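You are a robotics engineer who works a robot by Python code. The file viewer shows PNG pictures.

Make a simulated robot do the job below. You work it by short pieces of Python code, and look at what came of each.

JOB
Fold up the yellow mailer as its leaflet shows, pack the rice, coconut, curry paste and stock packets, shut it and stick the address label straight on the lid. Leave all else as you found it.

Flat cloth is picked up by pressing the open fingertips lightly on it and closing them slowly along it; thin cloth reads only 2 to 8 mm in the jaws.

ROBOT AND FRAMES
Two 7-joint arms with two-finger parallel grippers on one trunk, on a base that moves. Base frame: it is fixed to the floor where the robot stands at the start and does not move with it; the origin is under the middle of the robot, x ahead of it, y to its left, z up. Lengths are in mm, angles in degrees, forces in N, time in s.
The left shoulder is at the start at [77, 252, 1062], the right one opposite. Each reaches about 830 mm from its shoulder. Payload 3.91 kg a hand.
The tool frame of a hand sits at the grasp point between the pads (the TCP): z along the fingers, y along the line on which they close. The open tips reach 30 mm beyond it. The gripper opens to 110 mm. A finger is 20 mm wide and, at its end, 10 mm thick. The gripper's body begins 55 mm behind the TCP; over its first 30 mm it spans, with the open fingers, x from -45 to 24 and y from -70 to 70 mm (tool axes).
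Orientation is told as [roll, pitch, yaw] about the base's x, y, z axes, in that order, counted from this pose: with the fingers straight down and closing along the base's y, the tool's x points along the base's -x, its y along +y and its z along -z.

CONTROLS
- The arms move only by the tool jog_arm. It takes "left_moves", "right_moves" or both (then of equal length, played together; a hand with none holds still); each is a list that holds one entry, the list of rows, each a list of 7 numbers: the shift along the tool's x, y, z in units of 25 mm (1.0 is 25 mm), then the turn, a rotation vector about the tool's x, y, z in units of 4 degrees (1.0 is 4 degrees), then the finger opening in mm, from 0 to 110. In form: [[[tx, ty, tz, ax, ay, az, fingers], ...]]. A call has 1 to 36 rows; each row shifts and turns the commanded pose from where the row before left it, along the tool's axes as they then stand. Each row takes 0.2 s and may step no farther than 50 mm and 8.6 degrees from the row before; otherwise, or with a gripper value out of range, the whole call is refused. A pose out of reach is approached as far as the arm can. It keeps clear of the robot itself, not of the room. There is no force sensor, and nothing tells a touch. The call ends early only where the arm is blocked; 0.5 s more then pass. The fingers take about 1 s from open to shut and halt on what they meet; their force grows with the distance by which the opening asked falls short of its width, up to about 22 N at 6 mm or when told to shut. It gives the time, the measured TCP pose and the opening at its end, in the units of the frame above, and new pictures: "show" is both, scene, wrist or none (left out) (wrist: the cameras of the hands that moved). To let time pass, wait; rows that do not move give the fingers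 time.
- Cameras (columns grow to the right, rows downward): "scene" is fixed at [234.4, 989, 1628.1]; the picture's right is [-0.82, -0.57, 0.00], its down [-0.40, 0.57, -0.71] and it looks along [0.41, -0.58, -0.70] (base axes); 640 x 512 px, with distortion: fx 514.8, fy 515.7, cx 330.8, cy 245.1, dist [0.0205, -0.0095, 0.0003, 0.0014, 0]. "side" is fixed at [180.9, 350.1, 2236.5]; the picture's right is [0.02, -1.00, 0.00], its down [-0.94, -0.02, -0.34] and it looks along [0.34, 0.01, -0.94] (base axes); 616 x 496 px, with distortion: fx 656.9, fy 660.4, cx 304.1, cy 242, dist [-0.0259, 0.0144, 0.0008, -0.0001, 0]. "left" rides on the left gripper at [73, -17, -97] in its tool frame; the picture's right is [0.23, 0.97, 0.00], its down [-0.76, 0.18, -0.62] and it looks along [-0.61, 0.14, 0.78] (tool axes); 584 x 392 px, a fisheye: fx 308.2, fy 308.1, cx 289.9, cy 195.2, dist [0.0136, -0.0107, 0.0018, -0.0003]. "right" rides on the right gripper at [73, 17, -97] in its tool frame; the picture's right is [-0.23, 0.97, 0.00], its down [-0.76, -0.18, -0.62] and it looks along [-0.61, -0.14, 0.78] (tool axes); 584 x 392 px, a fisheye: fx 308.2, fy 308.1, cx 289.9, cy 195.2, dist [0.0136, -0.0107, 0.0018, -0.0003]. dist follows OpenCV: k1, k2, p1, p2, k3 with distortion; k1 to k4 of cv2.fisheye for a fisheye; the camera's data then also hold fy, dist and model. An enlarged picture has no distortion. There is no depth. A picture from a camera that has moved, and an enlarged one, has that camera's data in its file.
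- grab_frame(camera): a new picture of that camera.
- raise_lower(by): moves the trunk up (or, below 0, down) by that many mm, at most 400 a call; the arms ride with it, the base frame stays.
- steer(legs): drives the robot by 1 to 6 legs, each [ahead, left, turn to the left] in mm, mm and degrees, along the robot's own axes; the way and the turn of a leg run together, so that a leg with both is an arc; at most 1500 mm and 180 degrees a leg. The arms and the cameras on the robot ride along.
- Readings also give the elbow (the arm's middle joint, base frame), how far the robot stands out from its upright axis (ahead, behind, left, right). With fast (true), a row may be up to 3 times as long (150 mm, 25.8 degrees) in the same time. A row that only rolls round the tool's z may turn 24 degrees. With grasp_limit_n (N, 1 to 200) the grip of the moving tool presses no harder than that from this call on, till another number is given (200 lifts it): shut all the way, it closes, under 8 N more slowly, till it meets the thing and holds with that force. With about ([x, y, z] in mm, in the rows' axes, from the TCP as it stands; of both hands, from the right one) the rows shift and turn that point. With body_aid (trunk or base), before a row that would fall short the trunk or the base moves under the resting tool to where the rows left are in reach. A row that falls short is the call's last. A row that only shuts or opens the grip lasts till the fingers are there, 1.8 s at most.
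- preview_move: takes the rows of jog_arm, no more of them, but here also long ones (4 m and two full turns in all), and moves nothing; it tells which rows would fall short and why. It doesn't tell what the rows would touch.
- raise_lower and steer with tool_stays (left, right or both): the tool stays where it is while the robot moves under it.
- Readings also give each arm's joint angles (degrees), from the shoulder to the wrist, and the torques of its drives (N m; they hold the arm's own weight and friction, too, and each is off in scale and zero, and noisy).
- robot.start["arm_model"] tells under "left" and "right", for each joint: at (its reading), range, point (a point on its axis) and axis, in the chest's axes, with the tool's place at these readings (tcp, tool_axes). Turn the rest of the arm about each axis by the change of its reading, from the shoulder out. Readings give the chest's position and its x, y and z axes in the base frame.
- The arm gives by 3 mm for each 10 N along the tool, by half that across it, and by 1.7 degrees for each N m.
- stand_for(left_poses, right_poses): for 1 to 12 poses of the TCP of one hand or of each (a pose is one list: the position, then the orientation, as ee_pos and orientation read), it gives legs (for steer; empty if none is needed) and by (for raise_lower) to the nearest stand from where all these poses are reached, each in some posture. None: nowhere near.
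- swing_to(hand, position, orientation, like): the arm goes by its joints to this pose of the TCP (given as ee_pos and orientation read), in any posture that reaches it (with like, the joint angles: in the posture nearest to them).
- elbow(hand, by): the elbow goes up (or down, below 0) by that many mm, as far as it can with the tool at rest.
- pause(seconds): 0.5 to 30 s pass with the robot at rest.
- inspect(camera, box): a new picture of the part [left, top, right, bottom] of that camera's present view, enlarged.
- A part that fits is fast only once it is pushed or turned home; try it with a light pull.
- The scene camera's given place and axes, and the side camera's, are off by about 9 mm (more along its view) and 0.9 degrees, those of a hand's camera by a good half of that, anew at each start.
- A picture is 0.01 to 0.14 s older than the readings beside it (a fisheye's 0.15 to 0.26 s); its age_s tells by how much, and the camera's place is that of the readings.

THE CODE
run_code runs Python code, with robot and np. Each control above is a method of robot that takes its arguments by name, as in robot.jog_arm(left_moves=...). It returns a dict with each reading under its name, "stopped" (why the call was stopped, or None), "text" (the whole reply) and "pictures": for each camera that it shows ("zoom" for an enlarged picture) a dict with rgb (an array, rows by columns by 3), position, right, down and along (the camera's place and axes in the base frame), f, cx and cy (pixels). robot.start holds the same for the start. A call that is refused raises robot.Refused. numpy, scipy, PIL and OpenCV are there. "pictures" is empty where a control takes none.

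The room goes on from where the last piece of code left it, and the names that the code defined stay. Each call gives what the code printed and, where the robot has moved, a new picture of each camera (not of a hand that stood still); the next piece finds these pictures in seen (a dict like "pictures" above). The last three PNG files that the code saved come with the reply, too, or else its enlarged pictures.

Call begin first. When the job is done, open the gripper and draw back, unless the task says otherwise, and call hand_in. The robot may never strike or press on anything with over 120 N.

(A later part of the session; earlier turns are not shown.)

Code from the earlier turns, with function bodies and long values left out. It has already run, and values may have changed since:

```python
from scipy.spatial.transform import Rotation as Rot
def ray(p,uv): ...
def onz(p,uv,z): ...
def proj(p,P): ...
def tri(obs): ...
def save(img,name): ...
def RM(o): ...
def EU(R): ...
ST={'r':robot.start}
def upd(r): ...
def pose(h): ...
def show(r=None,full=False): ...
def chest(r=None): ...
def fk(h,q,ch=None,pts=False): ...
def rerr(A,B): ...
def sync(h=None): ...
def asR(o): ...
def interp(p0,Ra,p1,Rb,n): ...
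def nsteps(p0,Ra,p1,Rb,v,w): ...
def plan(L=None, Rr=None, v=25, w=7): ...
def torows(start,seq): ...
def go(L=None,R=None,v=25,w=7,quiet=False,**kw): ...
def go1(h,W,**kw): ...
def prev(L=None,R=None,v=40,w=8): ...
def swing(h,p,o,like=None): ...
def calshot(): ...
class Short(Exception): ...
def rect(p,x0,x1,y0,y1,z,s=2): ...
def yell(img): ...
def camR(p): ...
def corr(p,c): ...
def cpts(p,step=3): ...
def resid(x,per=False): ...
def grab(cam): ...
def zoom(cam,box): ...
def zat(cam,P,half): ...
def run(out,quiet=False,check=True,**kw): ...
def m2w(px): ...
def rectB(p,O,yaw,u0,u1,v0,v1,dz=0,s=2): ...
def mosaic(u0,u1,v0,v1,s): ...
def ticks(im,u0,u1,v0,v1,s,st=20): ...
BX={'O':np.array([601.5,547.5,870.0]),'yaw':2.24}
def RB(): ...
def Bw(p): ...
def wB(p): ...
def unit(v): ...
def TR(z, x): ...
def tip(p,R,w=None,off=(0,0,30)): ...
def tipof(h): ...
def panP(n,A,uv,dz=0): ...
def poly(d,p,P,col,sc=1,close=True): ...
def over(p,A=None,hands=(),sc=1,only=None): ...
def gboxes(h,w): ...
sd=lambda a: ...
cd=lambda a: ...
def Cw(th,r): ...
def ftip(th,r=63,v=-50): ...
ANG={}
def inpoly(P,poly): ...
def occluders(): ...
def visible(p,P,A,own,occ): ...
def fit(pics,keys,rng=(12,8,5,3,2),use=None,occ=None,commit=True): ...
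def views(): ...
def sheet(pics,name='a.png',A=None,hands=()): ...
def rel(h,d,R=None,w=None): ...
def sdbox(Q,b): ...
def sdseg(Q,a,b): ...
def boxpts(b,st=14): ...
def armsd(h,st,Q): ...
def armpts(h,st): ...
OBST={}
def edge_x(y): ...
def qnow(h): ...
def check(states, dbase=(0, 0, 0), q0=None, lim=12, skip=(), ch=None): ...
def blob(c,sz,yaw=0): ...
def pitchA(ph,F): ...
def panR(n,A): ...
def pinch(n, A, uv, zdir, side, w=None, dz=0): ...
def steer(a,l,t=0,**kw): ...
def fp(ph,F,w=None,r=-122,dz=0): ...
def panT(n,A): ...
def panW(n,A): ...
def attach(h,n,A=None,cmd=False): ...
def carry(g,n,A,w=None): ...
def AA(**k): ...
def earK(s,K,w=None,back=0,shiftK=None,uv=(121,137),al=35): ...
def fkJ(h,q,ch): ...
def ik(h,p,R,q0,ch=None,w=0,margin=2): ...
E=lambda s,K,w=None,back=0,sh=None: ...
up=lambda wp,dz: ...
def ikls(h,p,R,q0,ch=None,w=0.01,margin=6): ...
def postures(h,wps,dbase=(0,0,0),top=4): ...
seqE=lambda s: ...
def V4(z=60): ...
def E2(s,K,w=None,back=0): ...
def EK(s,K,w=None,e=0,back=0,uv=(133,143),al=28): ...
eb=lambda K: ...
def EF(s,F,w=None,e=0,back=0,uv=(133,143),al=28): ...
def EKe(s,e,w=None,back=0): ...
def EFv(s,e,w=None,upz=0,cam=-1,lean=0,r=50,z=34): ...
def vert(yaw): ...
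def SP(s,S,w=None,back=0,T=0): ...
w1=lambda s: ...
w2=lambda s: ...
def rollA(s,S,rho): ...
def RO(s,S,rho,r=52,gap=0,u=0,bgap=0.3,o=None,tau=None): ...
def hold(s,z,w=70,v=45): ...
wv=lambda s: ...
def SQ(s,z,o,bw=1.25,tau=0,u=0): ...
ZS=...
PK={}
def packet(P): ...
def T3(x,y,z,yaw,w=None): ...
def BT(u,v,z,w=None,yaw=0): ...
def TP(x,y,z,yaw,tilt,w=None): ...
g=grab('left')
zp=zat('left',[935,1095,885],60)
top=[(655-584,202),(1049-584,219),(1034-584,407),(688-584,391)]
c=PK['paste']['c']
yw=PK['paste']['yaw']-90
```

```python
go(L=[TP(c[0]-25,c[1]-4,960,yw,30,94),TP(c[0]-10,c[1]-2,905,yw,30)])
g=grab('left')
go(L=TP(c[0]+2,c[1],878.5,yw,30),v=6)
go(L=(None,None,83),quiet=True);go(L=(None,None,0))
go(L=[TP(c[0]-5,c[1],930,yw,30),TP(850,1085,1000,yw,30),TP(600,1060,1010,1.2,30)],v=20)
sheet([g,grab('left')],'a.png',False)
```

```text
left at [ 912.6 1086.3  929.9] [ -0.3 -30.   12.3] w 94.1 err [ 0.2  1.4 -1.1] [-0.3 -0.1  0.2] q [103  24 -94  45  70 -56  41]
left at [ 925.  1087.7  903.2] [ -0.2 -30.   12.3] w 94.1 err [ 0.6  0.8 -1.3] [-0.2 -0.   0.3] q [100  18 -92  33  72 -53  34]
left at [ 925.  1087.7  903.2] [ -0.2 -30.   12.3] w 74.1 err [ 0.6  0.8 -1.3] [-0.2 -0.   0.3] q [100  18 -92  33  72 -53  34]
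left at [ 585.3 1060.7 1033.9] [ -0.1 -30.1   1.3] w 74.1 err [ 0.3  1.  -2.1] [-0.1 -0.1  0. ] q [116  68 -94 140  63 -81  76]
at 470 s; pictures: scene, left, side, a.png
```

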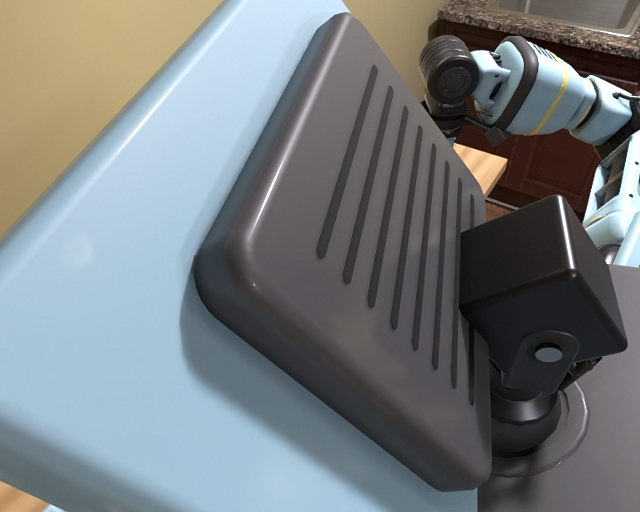

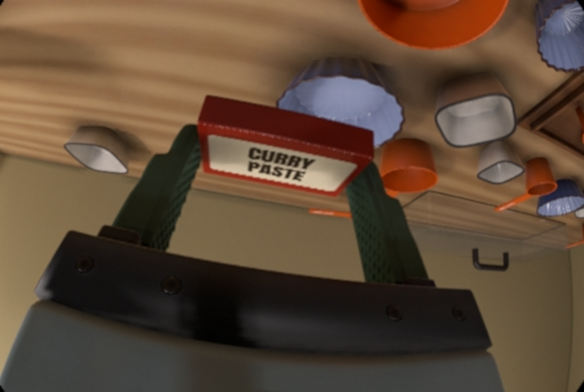

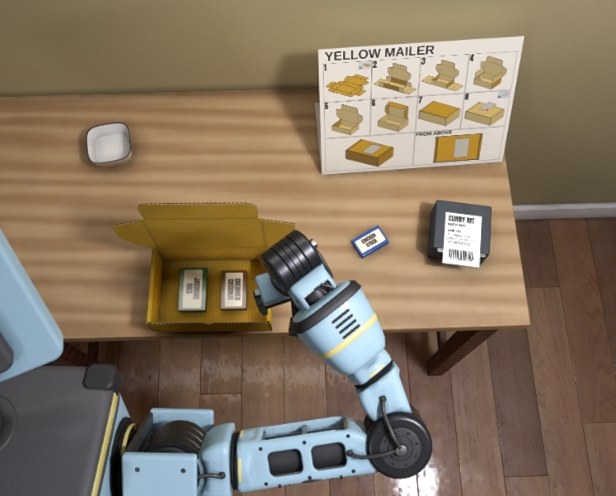

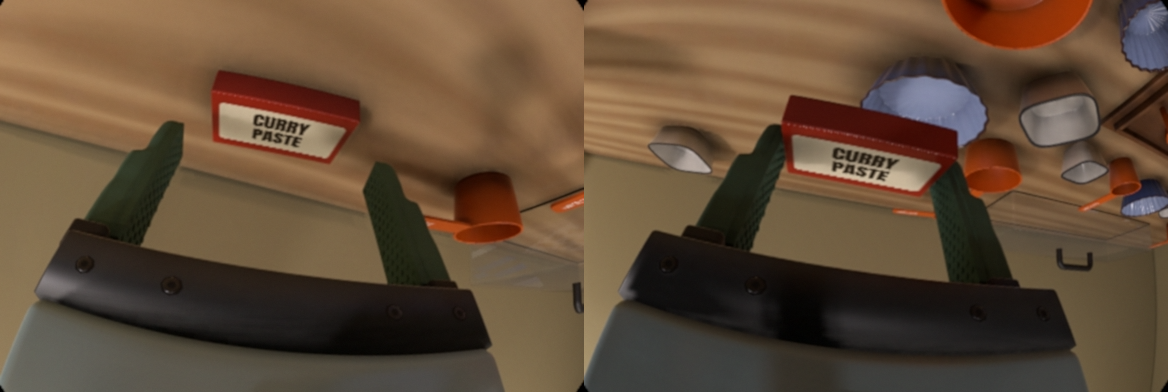

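```python
steer(-70,-255)
def BP(u,v,z,w=None): p=Bw([u,v,0]);return TP(p[0],p[1],870+z,BX['yaw'],30,w)
check([('a',ANG,BP(12,45,130),None),('b',ANG,BP(12,45,28.5,86),None)])
go(L=[BP(-10,150,140),BP(12,45,130)],v=20)
g=grab('left')
go(L=BP(12,45,45),v=15,quiet=True);go(L=BP(12,45,28.5),v=4)
go(L=(None,None,86));go(L=BP(8,45,135),v=15,quiet=True)
sheet([g,grab('left')],'a.png')
go(L=[BP(-10,200,160),T3(500,880,1050,0)])
c=PK['stock']['c']
go(R=[T3(600,200,1000,0,72),T3(c[0],c[1],915,-58)])
```

```text
base [90.0, 542.3, -0.4] stopped None
a l[115, 23, -95, 118, 63, -89, 98]
b l[106, 22, -104, 115, 49, -83, 102]
left at [ 556.8  588.8 1026.5] [ -0.1 -30.1   1.3] w 74.1 err [1.1 0.9 0.5] [-0.1 -0.1  0. ] q [113  23 -93 118  61 -91  97]
left at [555.4 586.5 924.9] [ -0.2 -30.1   1.3] w 74.1 err [-0.3 -1.4  0.4] [-0.2 -0.1 -0. ] q [ 104   22 -102  115   48  -84  100]
left at [555.1 587.2 923.4] [ -0.2 -30.1   1.4] w 86.1 err [-0.6 -0.7 -1.1] [-0.2 -0.1  0.1] q [ 104   22 -102  115   48  -84  101]
left at [ 501.7  878.7 1080.1] [-0.1  0.3  0. ] w 86.1 err [ 1.7 -1.3  0.1] [-0.1  0.3  0. ] q [120  70 -87 118  99 -99  50]
right at [679.1 206.6 945. ] [ -0.2  -0.1 -58.2] w 71.9 err [-0.4 -0.4  0. ] [-0.2  0.1 -0.2] q [ 114   42 -106   73   96  -78   88]
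at 489 s; pictures: scene, right, left, side, a.png
```

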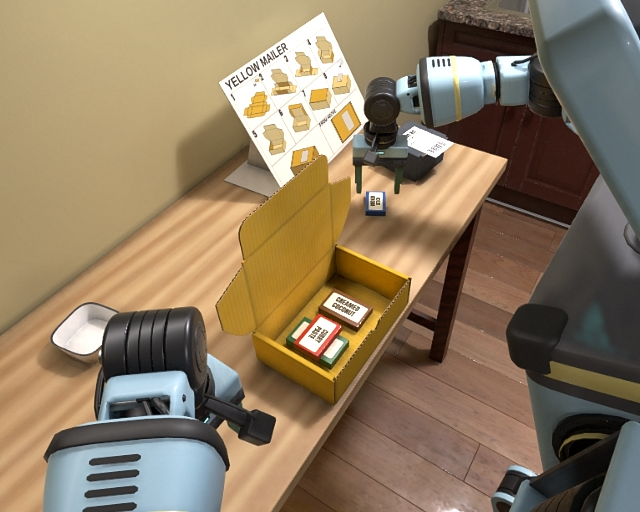

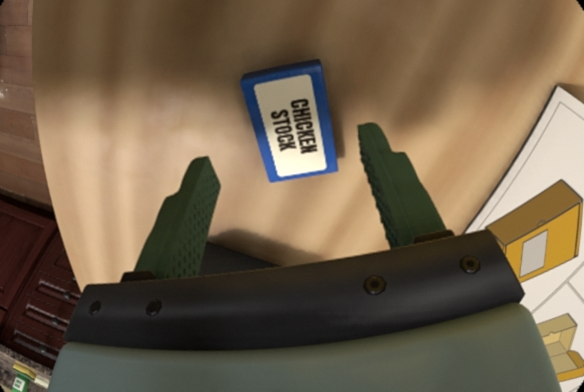

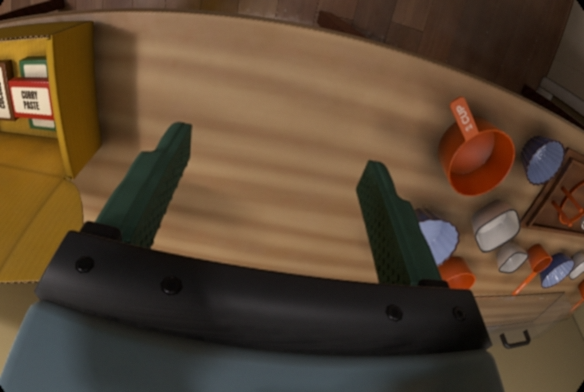

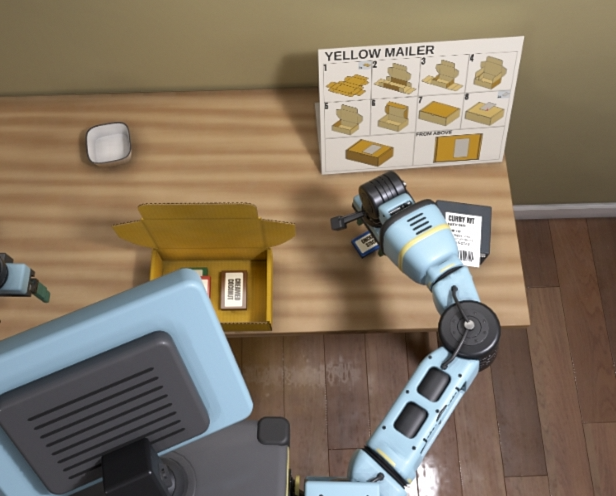

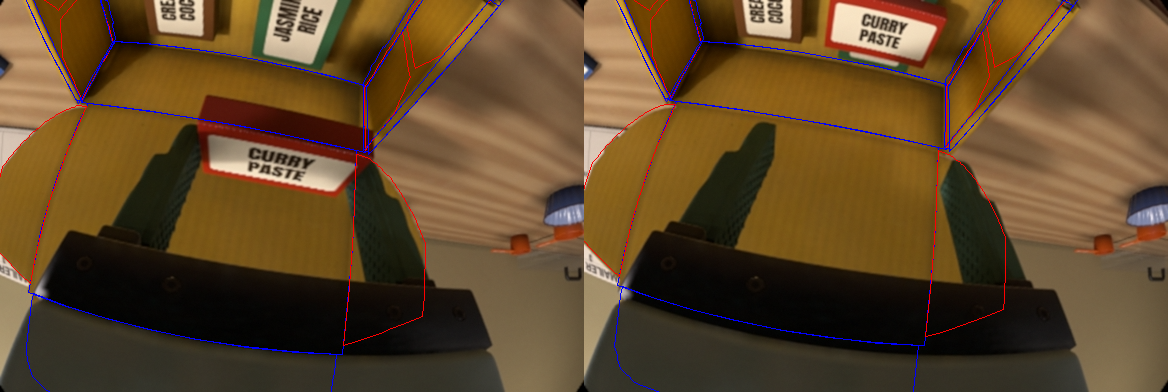

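```python
go(R=T3(c[0],c[1],873.5,-58),v=10)
go(R=(None,None,52),quiet=True);go(R=(None,None,0))
go(R=T3(c[0],c[1],995,-58),v=15)
del OBST['rice'],OBST['coco'],OBST['stock']
check([('a',ANG,None,T3(560,260,1000,-10)),('b',ANG,None,BT(8,-42,130)),('c',ANG,None,BT(8,-42,22,56))])
go(R=[T3(560,260,1000,-10),BT(8,-42,130)],v=20)
g=grab('right')
go(R=BT(8,-42,40),v=15,quiet=True);go(R=BT(8,-42,21.5),v=4)
go(R=(None,None,56));go(R=BT(6,-42,135),v=15,quiet=True)
g2=grab('right')
go(R=[BT(-10,-200,160),T3(500,220,1050,0)])
V=V4();fit(V,['x','y','yaw','K','lid','F']);sheet([g,g2,V[1],V[3]],'a.png')
```

```text
right at [679.8 205.5 902.1] [  0.1   0.2 -58. ] w 71.9 err [ 0.3 -1.5 -1.4] [ 0.2  0.  -0. ] q [ 109   41 -106   71   94  -74   87]
right at [679.7 205.6 902.1] [  0.1   0.2 -58. ] w 44.1 err [ 0.2 -1.4 -1.4] [ 0.2  0.  -0. ] q [ 109   41 -106   71   94  -74   87]
right at [ 676.2  207.6 1024.8] [  0.4   0.1 -58. ] w 0.0 err [-3.3  0.6 -0.2] [ 0.3 -0.3 -0. ] q [ 121   43 -104   74   99  -86   88]
a r[122, 54, -100, 108, 96, -87, 63]
b r[120, 18, -97, 94, 99, -85, 74]
c r[110, 16, -103, 92, 89, -77, 74]
right at [ 568.   501.5 1030. ] [0.2 0.  1.2] w 0.0 err [-0.5  0.3  0. ] [0.2 0.  0. ] q [ 121   18 -100   94  100  -83   73]
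right at [568.4 500.1 921.8] [0.3 0.  1.3] w 0.0 err [-0.1 -1.1  0.3] [0.3 0.  0.1] q [ 113   17 -105   93   91  -75   75]
right at [567.3 498.8 921.3] [0.3 0.  1.3] w 56.0 err [-1.2 -2.4 -0.2] [0.3 0.  0.1] q [ 113   17 -105   93   91  -75   74]
right at [ 499.2  219.6 1079.4] [0.2 0.1 0.3] w 56.0 err [-0.8 -0.4 -0.6] [0.2 0.1 0.3] q [129  66 -97 119 101 -95  52]
fit {'x': 559.2, 'y': 543.8, 'yaw': 1.1, 'K': 89.2, 'lid': -0.6, 'F': 91.1} n [157, 424, 178, 349] med 0.42
at 508 s; pictures: scene, right, side, a.png
```

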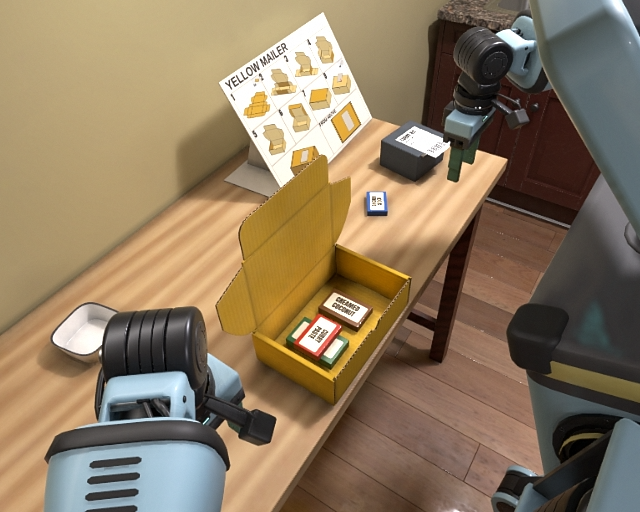

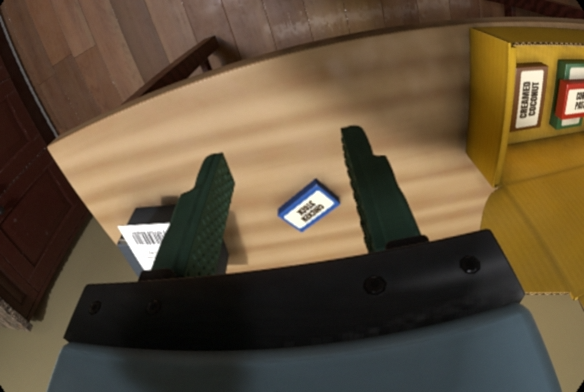

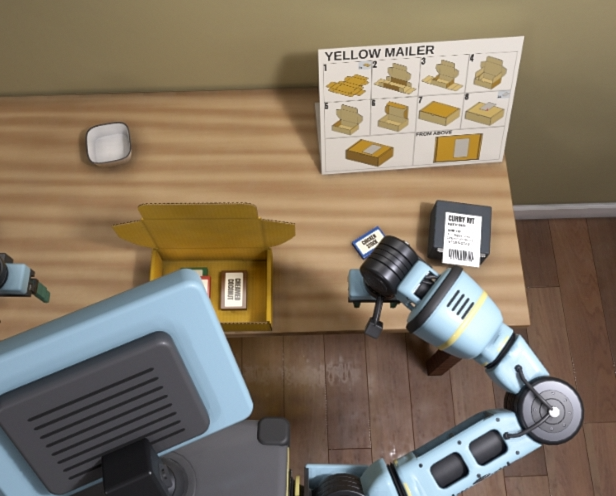

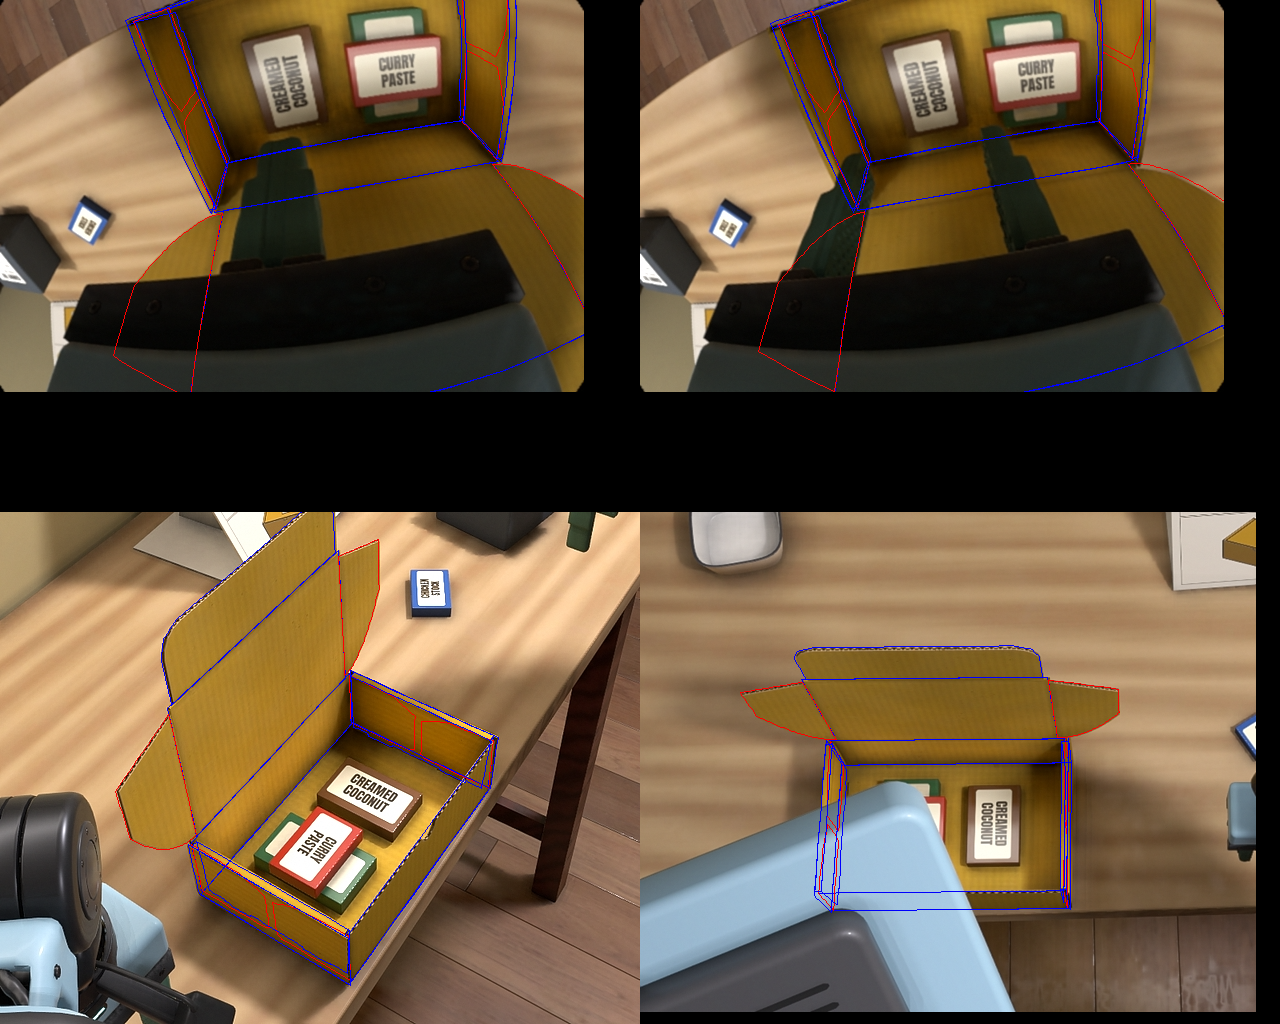

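```python
go(R=[T3(600,200,1000,-20,72),T3(c[0],c[1],915,-58)])
g=grab('right');zs=zat('right',[c[0],c[1],885],90);sheet([g,zs,zat('scene',[c[0],c[1],900],45)],'a.png',False)
```

```text
right at [678.8 204.3 945.7] [ -0.1   0.2 -57.7] w 71.9 err [-0.7 -2.7  0.7] [0.1 0.2 0.3] q [ 112   43 -103   73   95  -79   87]
at 511 s; pictures: scene, right, side, a.png
```

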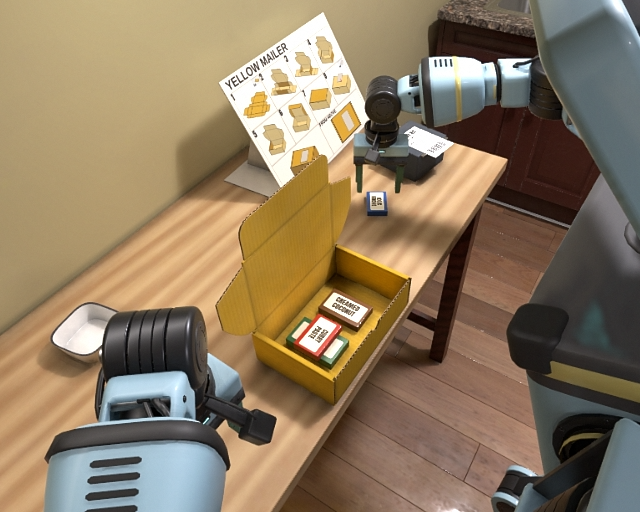

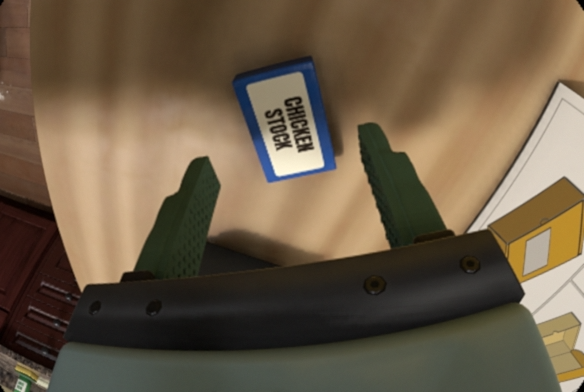

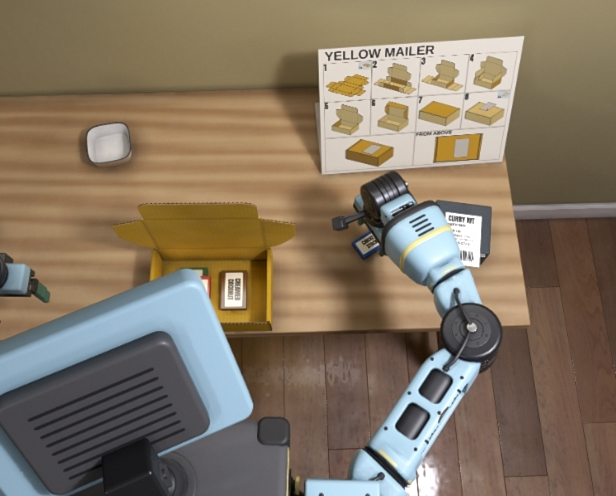

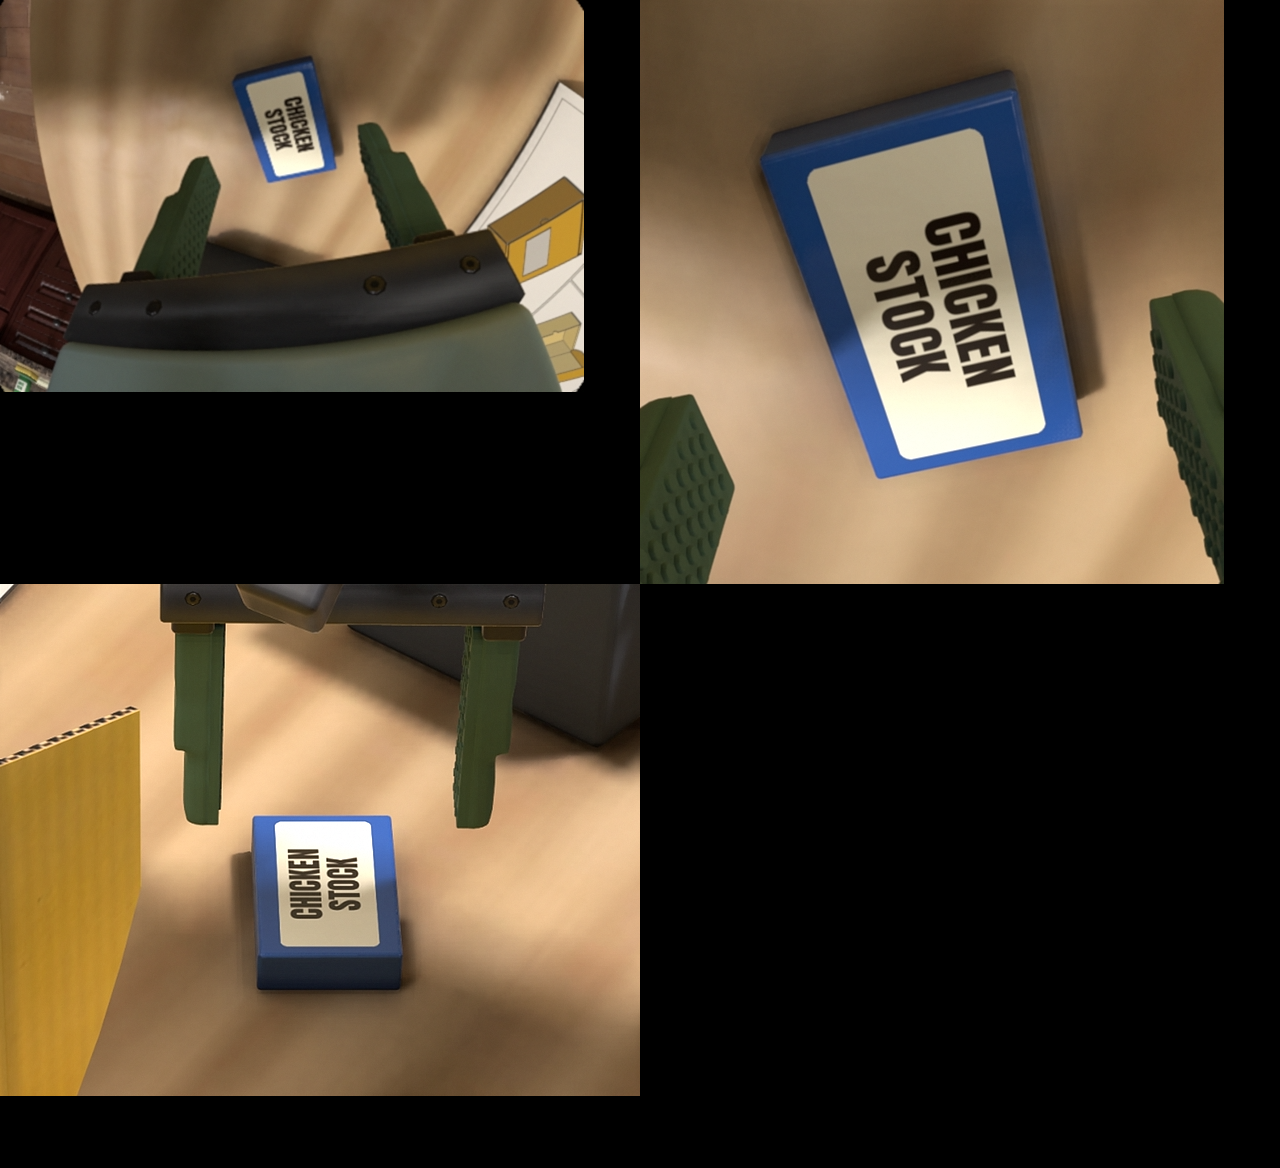

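```python
pk=packet(onz(zs,[(1018-640,90),(1083-640,436),(877-640,479),(760-640,161)],885));print(pk)
c=pk['c'];yw=pk['yaw']
go(R=T3(c[0],c[1],873.5,yw),v=10)
go(R=(None,None,54),quiet=True);go(R=(None,None,0));r=upd(robot.pause(seconds=1));print(r['right_gripper_width'])
z0=zat('scene',[c[0],c[1],890],40)
go(R=T3(c[0],c[1],889,yw),v=4);r=upd(robot.pause(seconds=1));print(r['right_gripper_width'])
sheet([z0,zat('scene',[c[0],c[1],890],40)],'a.png',False)
```

```text
{'c': array([680.2, 206.4, 885. ]), 'L': np.float64(70.1189951355597), 'W': np.float64(45.28091176865231), 'H': np.float64(15.0), 'yaw': np.float64(-56.52989717081415)}
right at [679.2 205.2 903.6] [ -0.2   0.3 -56.6] w 71.9 err [-1.  -1.2  0.1] [ 0.1  0.3 -0.1] q [ 107   42 -103   71   93  -75   85]
right at [679.5 205.2 903.9] [ -0.2   0.3 -56.6] w 43.8 err [-0.7 -1.2  0.4] [ 0.1  0.3 -0.1] q [ 107   42 -103   71   93  -76   85]
43.8
right at [680.2 205.5 919.2] [ -0.1   0.3 -56.6] w 43.8 err [-0.  -0.9  0.2] [ 0.2  0.2 -0.1] q [ 110   42 -104   72   94  -76   86]
43.8
at 518 s; pictures: scene, right, side, a.png
```

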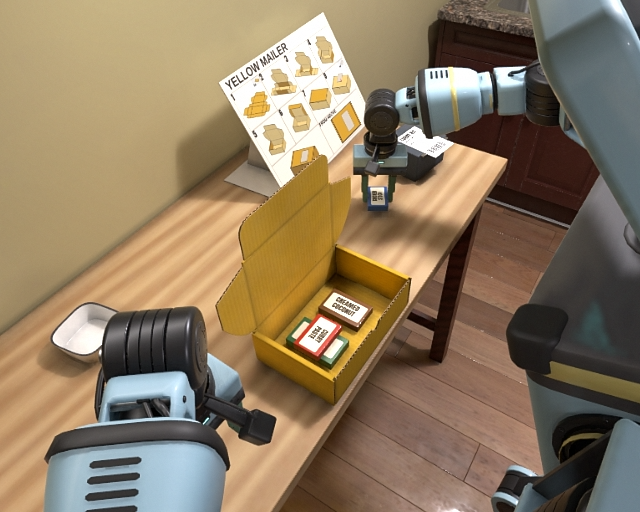

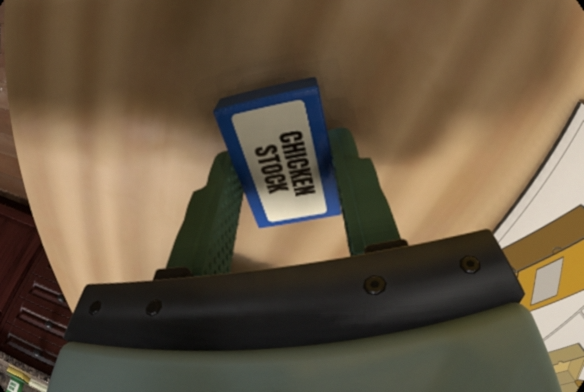

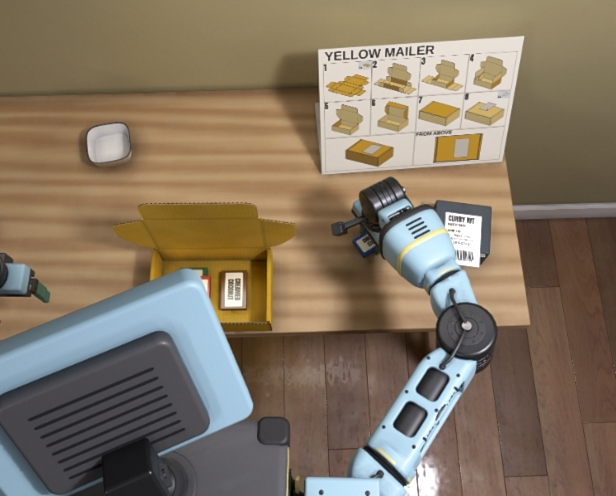

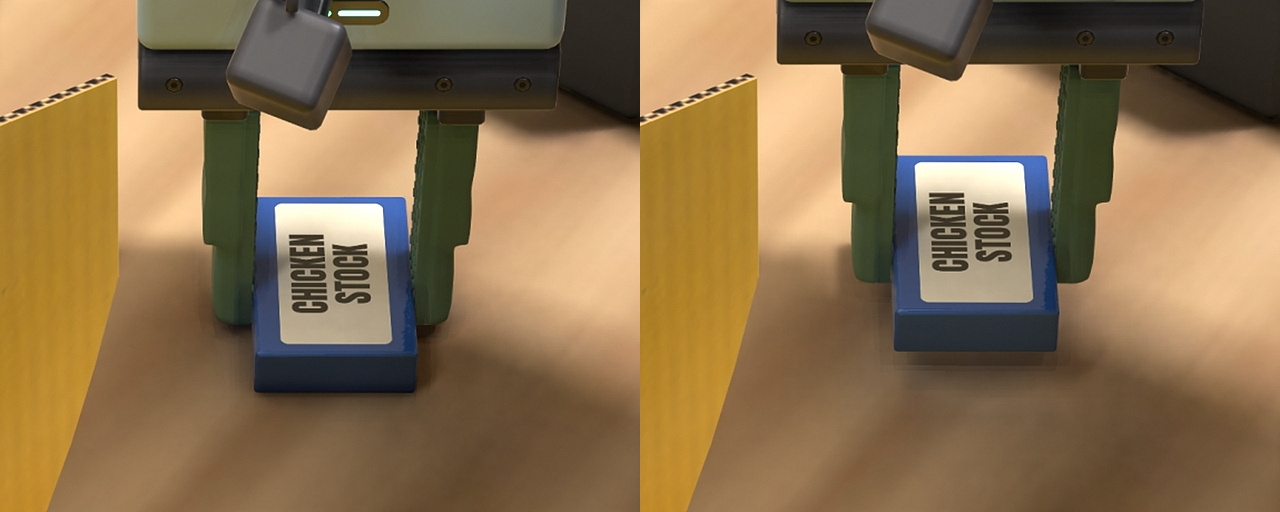

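```python
go(R=T3(c[0],c[1],985,yw),v=10)
assert ST['r']['right_gripper_width']>40
go(R=[T3(560,260,990,-10),BT(8,-42,120)],v=15,w=5)
assert ST['r']['right_gripper_width']>40
go(R=BT(8,-42,40),v=10,quiet=True);go(R=BT(8,-42,21.8),v=4)
go(R=(None,None,56));robot.pause(seconds=0.5);go(R=BT(6,-42,135),v=12,quiet=True)
g2=grab('right')
go(R=[BT(-10,-200,160),T3(500,220,1050,0)])
V=V4();fit(V,['x','y','yaw','K','lid','F']);sheet([g2,zat('scene',Bw([0,0,30]),90)],'a.png',False)
```

```text
right at [ 679.7  205.9 1015.5] [ -0.2   0.3 -56.6] w 43.8 err [-0.5 -0.5  0.5] [ 0.1  0.3 -0.1] q [ 119   43 -101   74   98  -86   86]
right at [ 565.1  499.2 1019.4] [-0.1  0.   1. ] w 43.8 err [-2.9 -2.7 -0.6] [-0.1 -0.  -0.1] q [119  18 -97  95  98 -85  75]
right at [567.8 501.3 923.7] [0. 0. 1.] w 43.8 err [-0.2 -0.6  1.9] [ 0.   0.  -0.1] q [ 110   17 -103   93   89  -77   75]
right at [567.9 501.3 923.9] [0. 0. 1.] w 55.9 err [-0.1 -0.6  2.1] [ 0.   0.  -0.1] q [ 110   17 -103   93   89  -77   75]
right at [ 497.8  219.7 1080.1] [0.  0.1 0. ] w 55.9 err [-2.2 -0.3  0.1] [0.  0.1 0. ] q [126  67 -95 120 100 -96  53]
fit {'x': 559.1, 'y': 543.5, 'yaw': 1.1, 'K': 89.2, 'lid': -0.6, 'F': 91.0} n [157, 423, 175, 348] med 0.43
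at 536 s; pictures: scene, right, side, a.png
```

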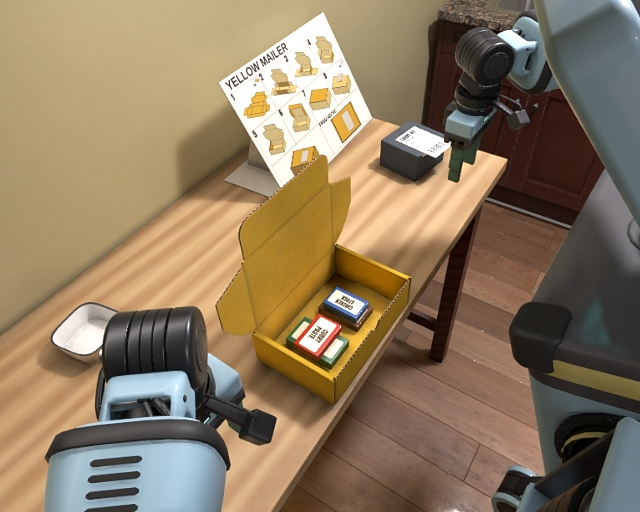

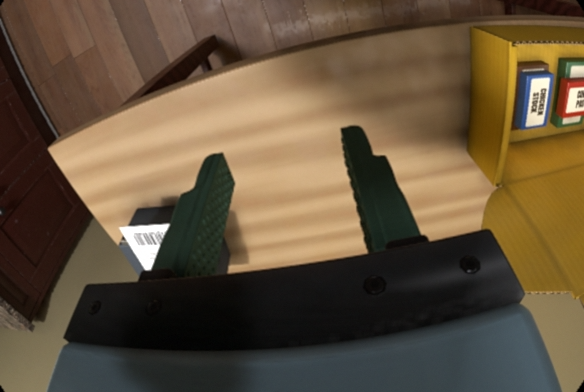

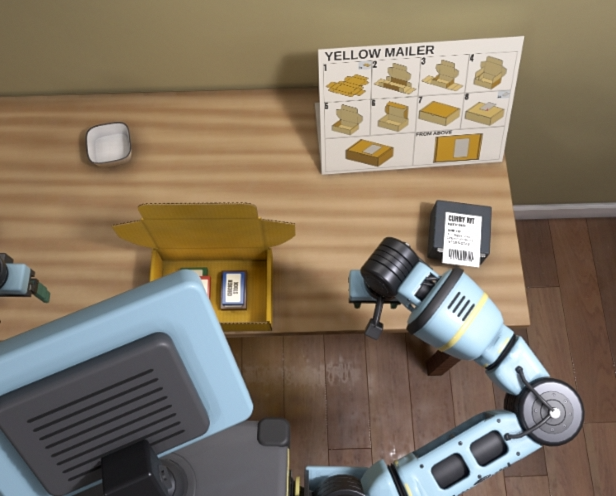

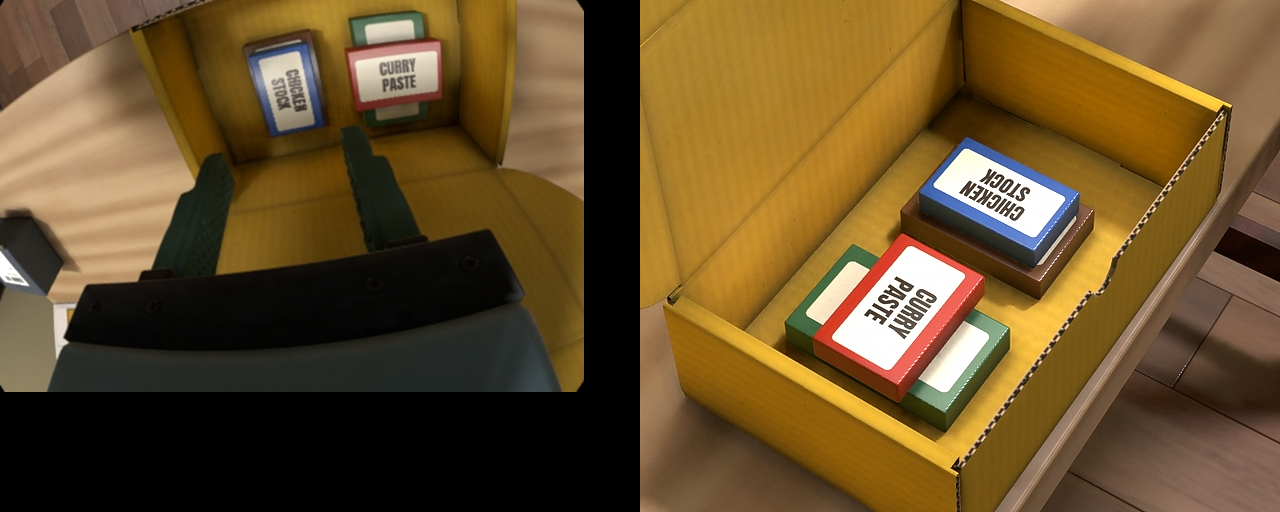

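```python
ANG.update({'K':89.5,'lid':-0.7,'F':91})
def WG(s,e,lam=None,w=None,back=0,al=45,ab=(103,33),cam=1):
    n='w'+('L' if s>0 else 'R');A=AA(**{n:e});
    if lam is not None: A['lid']=lam
    zd=np.array([-cd(al),-s*sd(al),0])
    return pinch(n,A,np.array([153+ab[0],s*(113+ab[1])])-zd[:2]*back,zd,(cam,0,0),w)
def TK(t,w=None,back=0,cam=1,al=30):
    zd=np.array([-sd(al),cd(al),0]);return pinch('tuck',AA(tuck=t),np.array([308+30,-70])-zd[:2]*back,zd,(cam,0,0),w)
for cam in(1,-1):
    print('tuck cam',cam);QT=postures('right',[TK(0,30,70,cam),TK(0,30,0,cam)]+[TK(t,3,0,cam) for t in(25,50,75,107)],(-50,0,0),3)
print('wings')
sw=lambda s:[WG(s,0,None,30,60),WG(s,0)]+[WG(s,e) for e in(20,40,60,80,96)]+[WG(s,94,l) for l in(15,30,44)]
QL=postures('left',sw(1),(-50,0,0),4);QR=postures('right',sw(-1),(-50,0,0),4)
```

```text
tuck cam 1
right [106  35 -65  65 129 -79 120] -> [ 54  33 -34 103 111 -27  19] err 0.0 margin 35 elbow [ 377.  119. 1183.]
right [ 96  29 -43  64 113 -89 126] -> [ 51  29 -28 103 104 -32  22] err 0.0 margin 27 elbow [ 385.  144. 1142.]
right [117  37 -87  65 146 -73 113] -> [ 56  35 -37 103 114 -25  17] err 0.0 margin 22 elbow [ 369.  110. 1227.]
tuck cam -1
right [117  37 -87  64 -34  73 113] -> [ 58  37 -41 103 -60  22  13] err 0.0 margin 37 elbow [ 370.  110. 1227.]
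right [106  35 -65  64 -51  79 120] -> [ 56  35 -37 103 -65  24  17] err 0.0 margin 36 elbow [ 377.  119. 1183.]
right [ 135   33 -124   64   -2   68   95] -> [ 61  40 -46 103 -51  18   7] err 0.0 margin 27 elbow [ 361.  127. 1302.]
wings
left [ 93  36 -45  70 -76  94 -56] -> [ 129    2 -145  128 -162  108  155] err 18.8 margin 2 elbow [ 365.  970. 1128.]
left [ 129   42 -115   70  -29   69  -75] -> [ 130    1 -145  128 -160  107  156] err 21.2 margin 2 elbow [ 348.  991. 1268.]
left [118  44 -95  70 -44  74 -67] -> [ 130    1 -144  128 -160  107  156] err 21.3 margin 3 elbow [ 351.  998. 1228.]
left [103  42 -67  70 -62  84 -60] -> [ 129    3 -143  128 -161  108  153] err 21.8 margin 2 elbow [ 357.  992. 1172.]
right [118  39 -95  65 -42  76 -70] -> [ 128   -1 -145  126 -162  111  156] err 15.9 margin 2 elbow [ 362.   99. 1229.]
right [ 133   35 -124   65  -19   69  -82] -> [ 128   -1 -145  126 -162  111  156] err 15.9 margin 2 elbow [ 359.  115. 1286.]
right [ 95  32 -46  65 -77  95 -59] -> [ 128   -1 -145  126 -162  111  156] err 16.0 margin 2 elbow [ 375.  126. 1134.]
right [104  38 -68  65 -61  85 -63] -> [ 128   -1 -145  126 -162  111  155] err 16.0 margin 2 elbow [ 367.  105. 1176.]
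at 536 s; pictures: none, as the robot has not moved
```

```python
print(ANG); print(BX)
show(full=True)
```

```text
{'K': 89.5, 'F': 91, 'lid': -0.7, 'eKL': 90, 'eKR': 90, 'eFL': 90, 'eFR': 90, 'SL': 89.7, 'SR': 89.7, 'TL': 90.0, 'TR': 90.0, 'IR': 90.0, 'IL': 90.0}
{'O': array([559.1, 543.5, 870. ]), 'yaw': np.float64(1.1207137393363267)}
t 535.7 stopped None
  left [500.5, 879.5, 1081.2] [-0.1, 0.3, 0.0] w 86.1 q [120.0, 69.6, -87.2, 118.4, 98.8, -98.8, 49.7] elb [284.1, 1089.7, 1220.6]
  right [497.8, 219.7, 1080.1] [0.0, 0.1, 0.0] w 55.9 q [126.4, 66.7, -94.8, 119.5, 100.5, -95.5, 52.8] elb [288.3, -6.1, 1235.3]
  base [89.9, 542.0, -0.4] chest [120.7, 539.3, 1200.7] [0.3485, -0.0017, 0.9373] trunk [-450.0, 65.0] out [460.0, 280.0, 622.0, 614.0]
at 536 s; pictures: none, as the robot has not moved
```

```python
V=V4(120)
sheet(V,'a.png',A=False)
p=grab('scene');save(p['rgb'],'b.png')
p=grab('side');save(p['rgb'],'c.png')
```

```text
at 536 s; pictures: a.png, b.png, c.png
```

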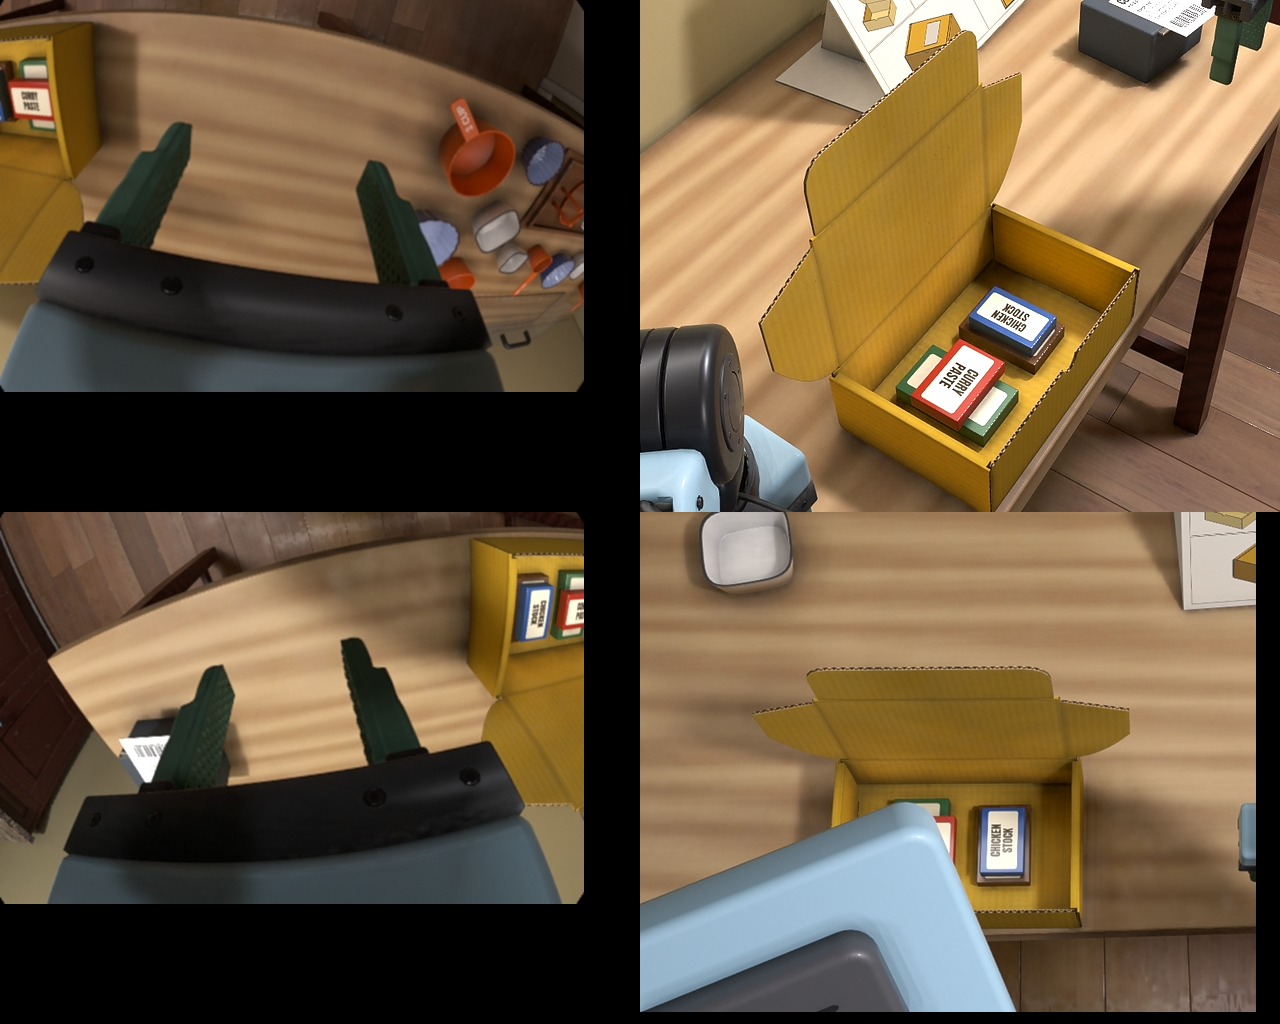

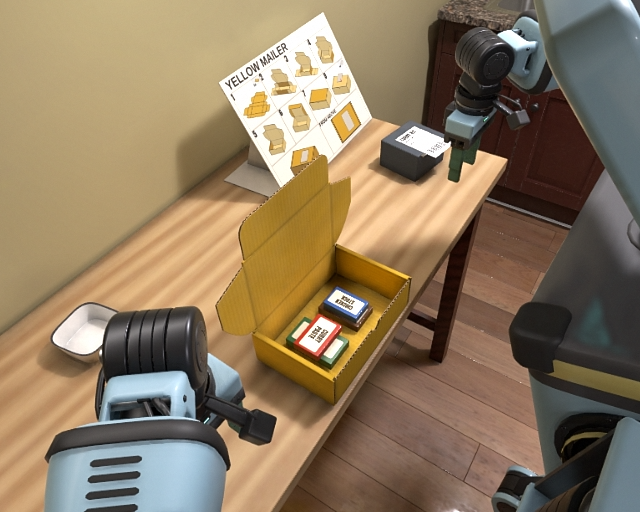

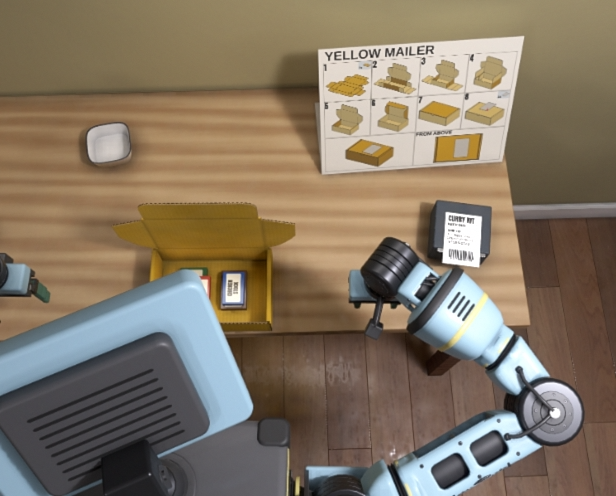

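```python
a=zoom('side',[318,80,418,175]);b=zoom('side',[410,80,510,175]);c=zoom('scene',[270,70,375,180]);d=zoom('side',[415,190,505,275])
sheet([a,b,c,d],'a.png',A=False)
```

```text
at 536 s; pictures: a.png
```

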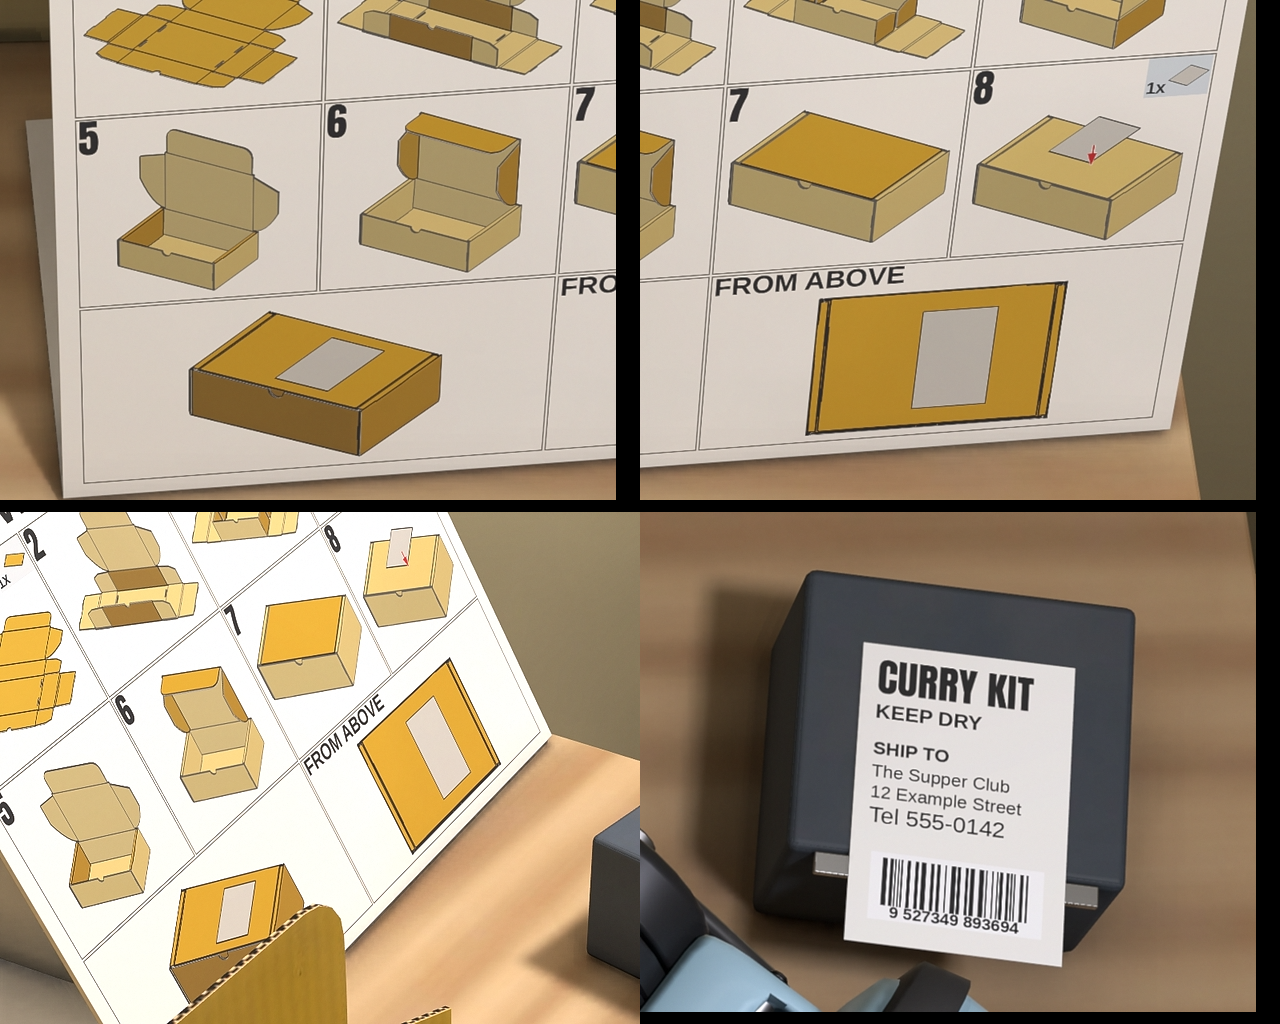

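```python
import time
for cam in (1,-1):
  for db in (-60,-140,-220):
    print('cam',cam,'db',db)
    wps=[WG(1,e,0,cam=cam) for e in (0,20,40,60,80,96)]+[WG(1,94,l,cam=cam) for l in (10,20,30,40)]
    postures('left',wps,(db,0,0),top=2)
```

```text
cam 1 db -60
left [115  40 -96  70 -45  67 -67] -> [ 130    2 -145  128 -161  107  155] err 8.3 margin 2 elbow [ 357.  979. 1212.]
left [ 130   35 -124   70  -20   59  -80] -> [ 130    2 -145  128 -161  107  155] err 8.3 margin 2 elbow [ 357.  961. 1273.]
cam 1 db -140
left [106  17 -67  26 -67  88 -79] -> [ 131    5 -145  114 -162   92  149] err 12.0 margin 2 elbow [ 328.  859. 1183.]
left [ 114   17 -104   26  -32   82  -85] -> [ 131    5 -145  114 -162   92  149] err 12.1 margin 2 elbow [ 327.  861. 1208.]
cam 1 db -220
cam -1 db -60
left [ 89  33 -48  70 101 -87 -56] -> [  79   33  -93  128  -28 -100   93] err 0.0 margin 13 elbow [ 361.  951. 1108.]
left [101  38 -70  70 117 -76 -60] -> [  92   31 -106  128  -21 -104  104] err 0.0 margin 11 elbow [ 358.  974. 1156.]
cam -1 db -140
left [106  17 -67  26 113 -88 -79] -> [ 90  31 -98 114 -18 -89 102] err 0.0 margin 24 elbow [ 328.  859. 1183.]
left [111  18 -90  26 134 -84 -82] -> [ 100   29 -109  114  -13  -92  110] err 0.0 margin 23 elbow [ 327.  862. 1198.]
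cam -1 db -220
at 536 s; pictures: none, as the robot has not moved
```

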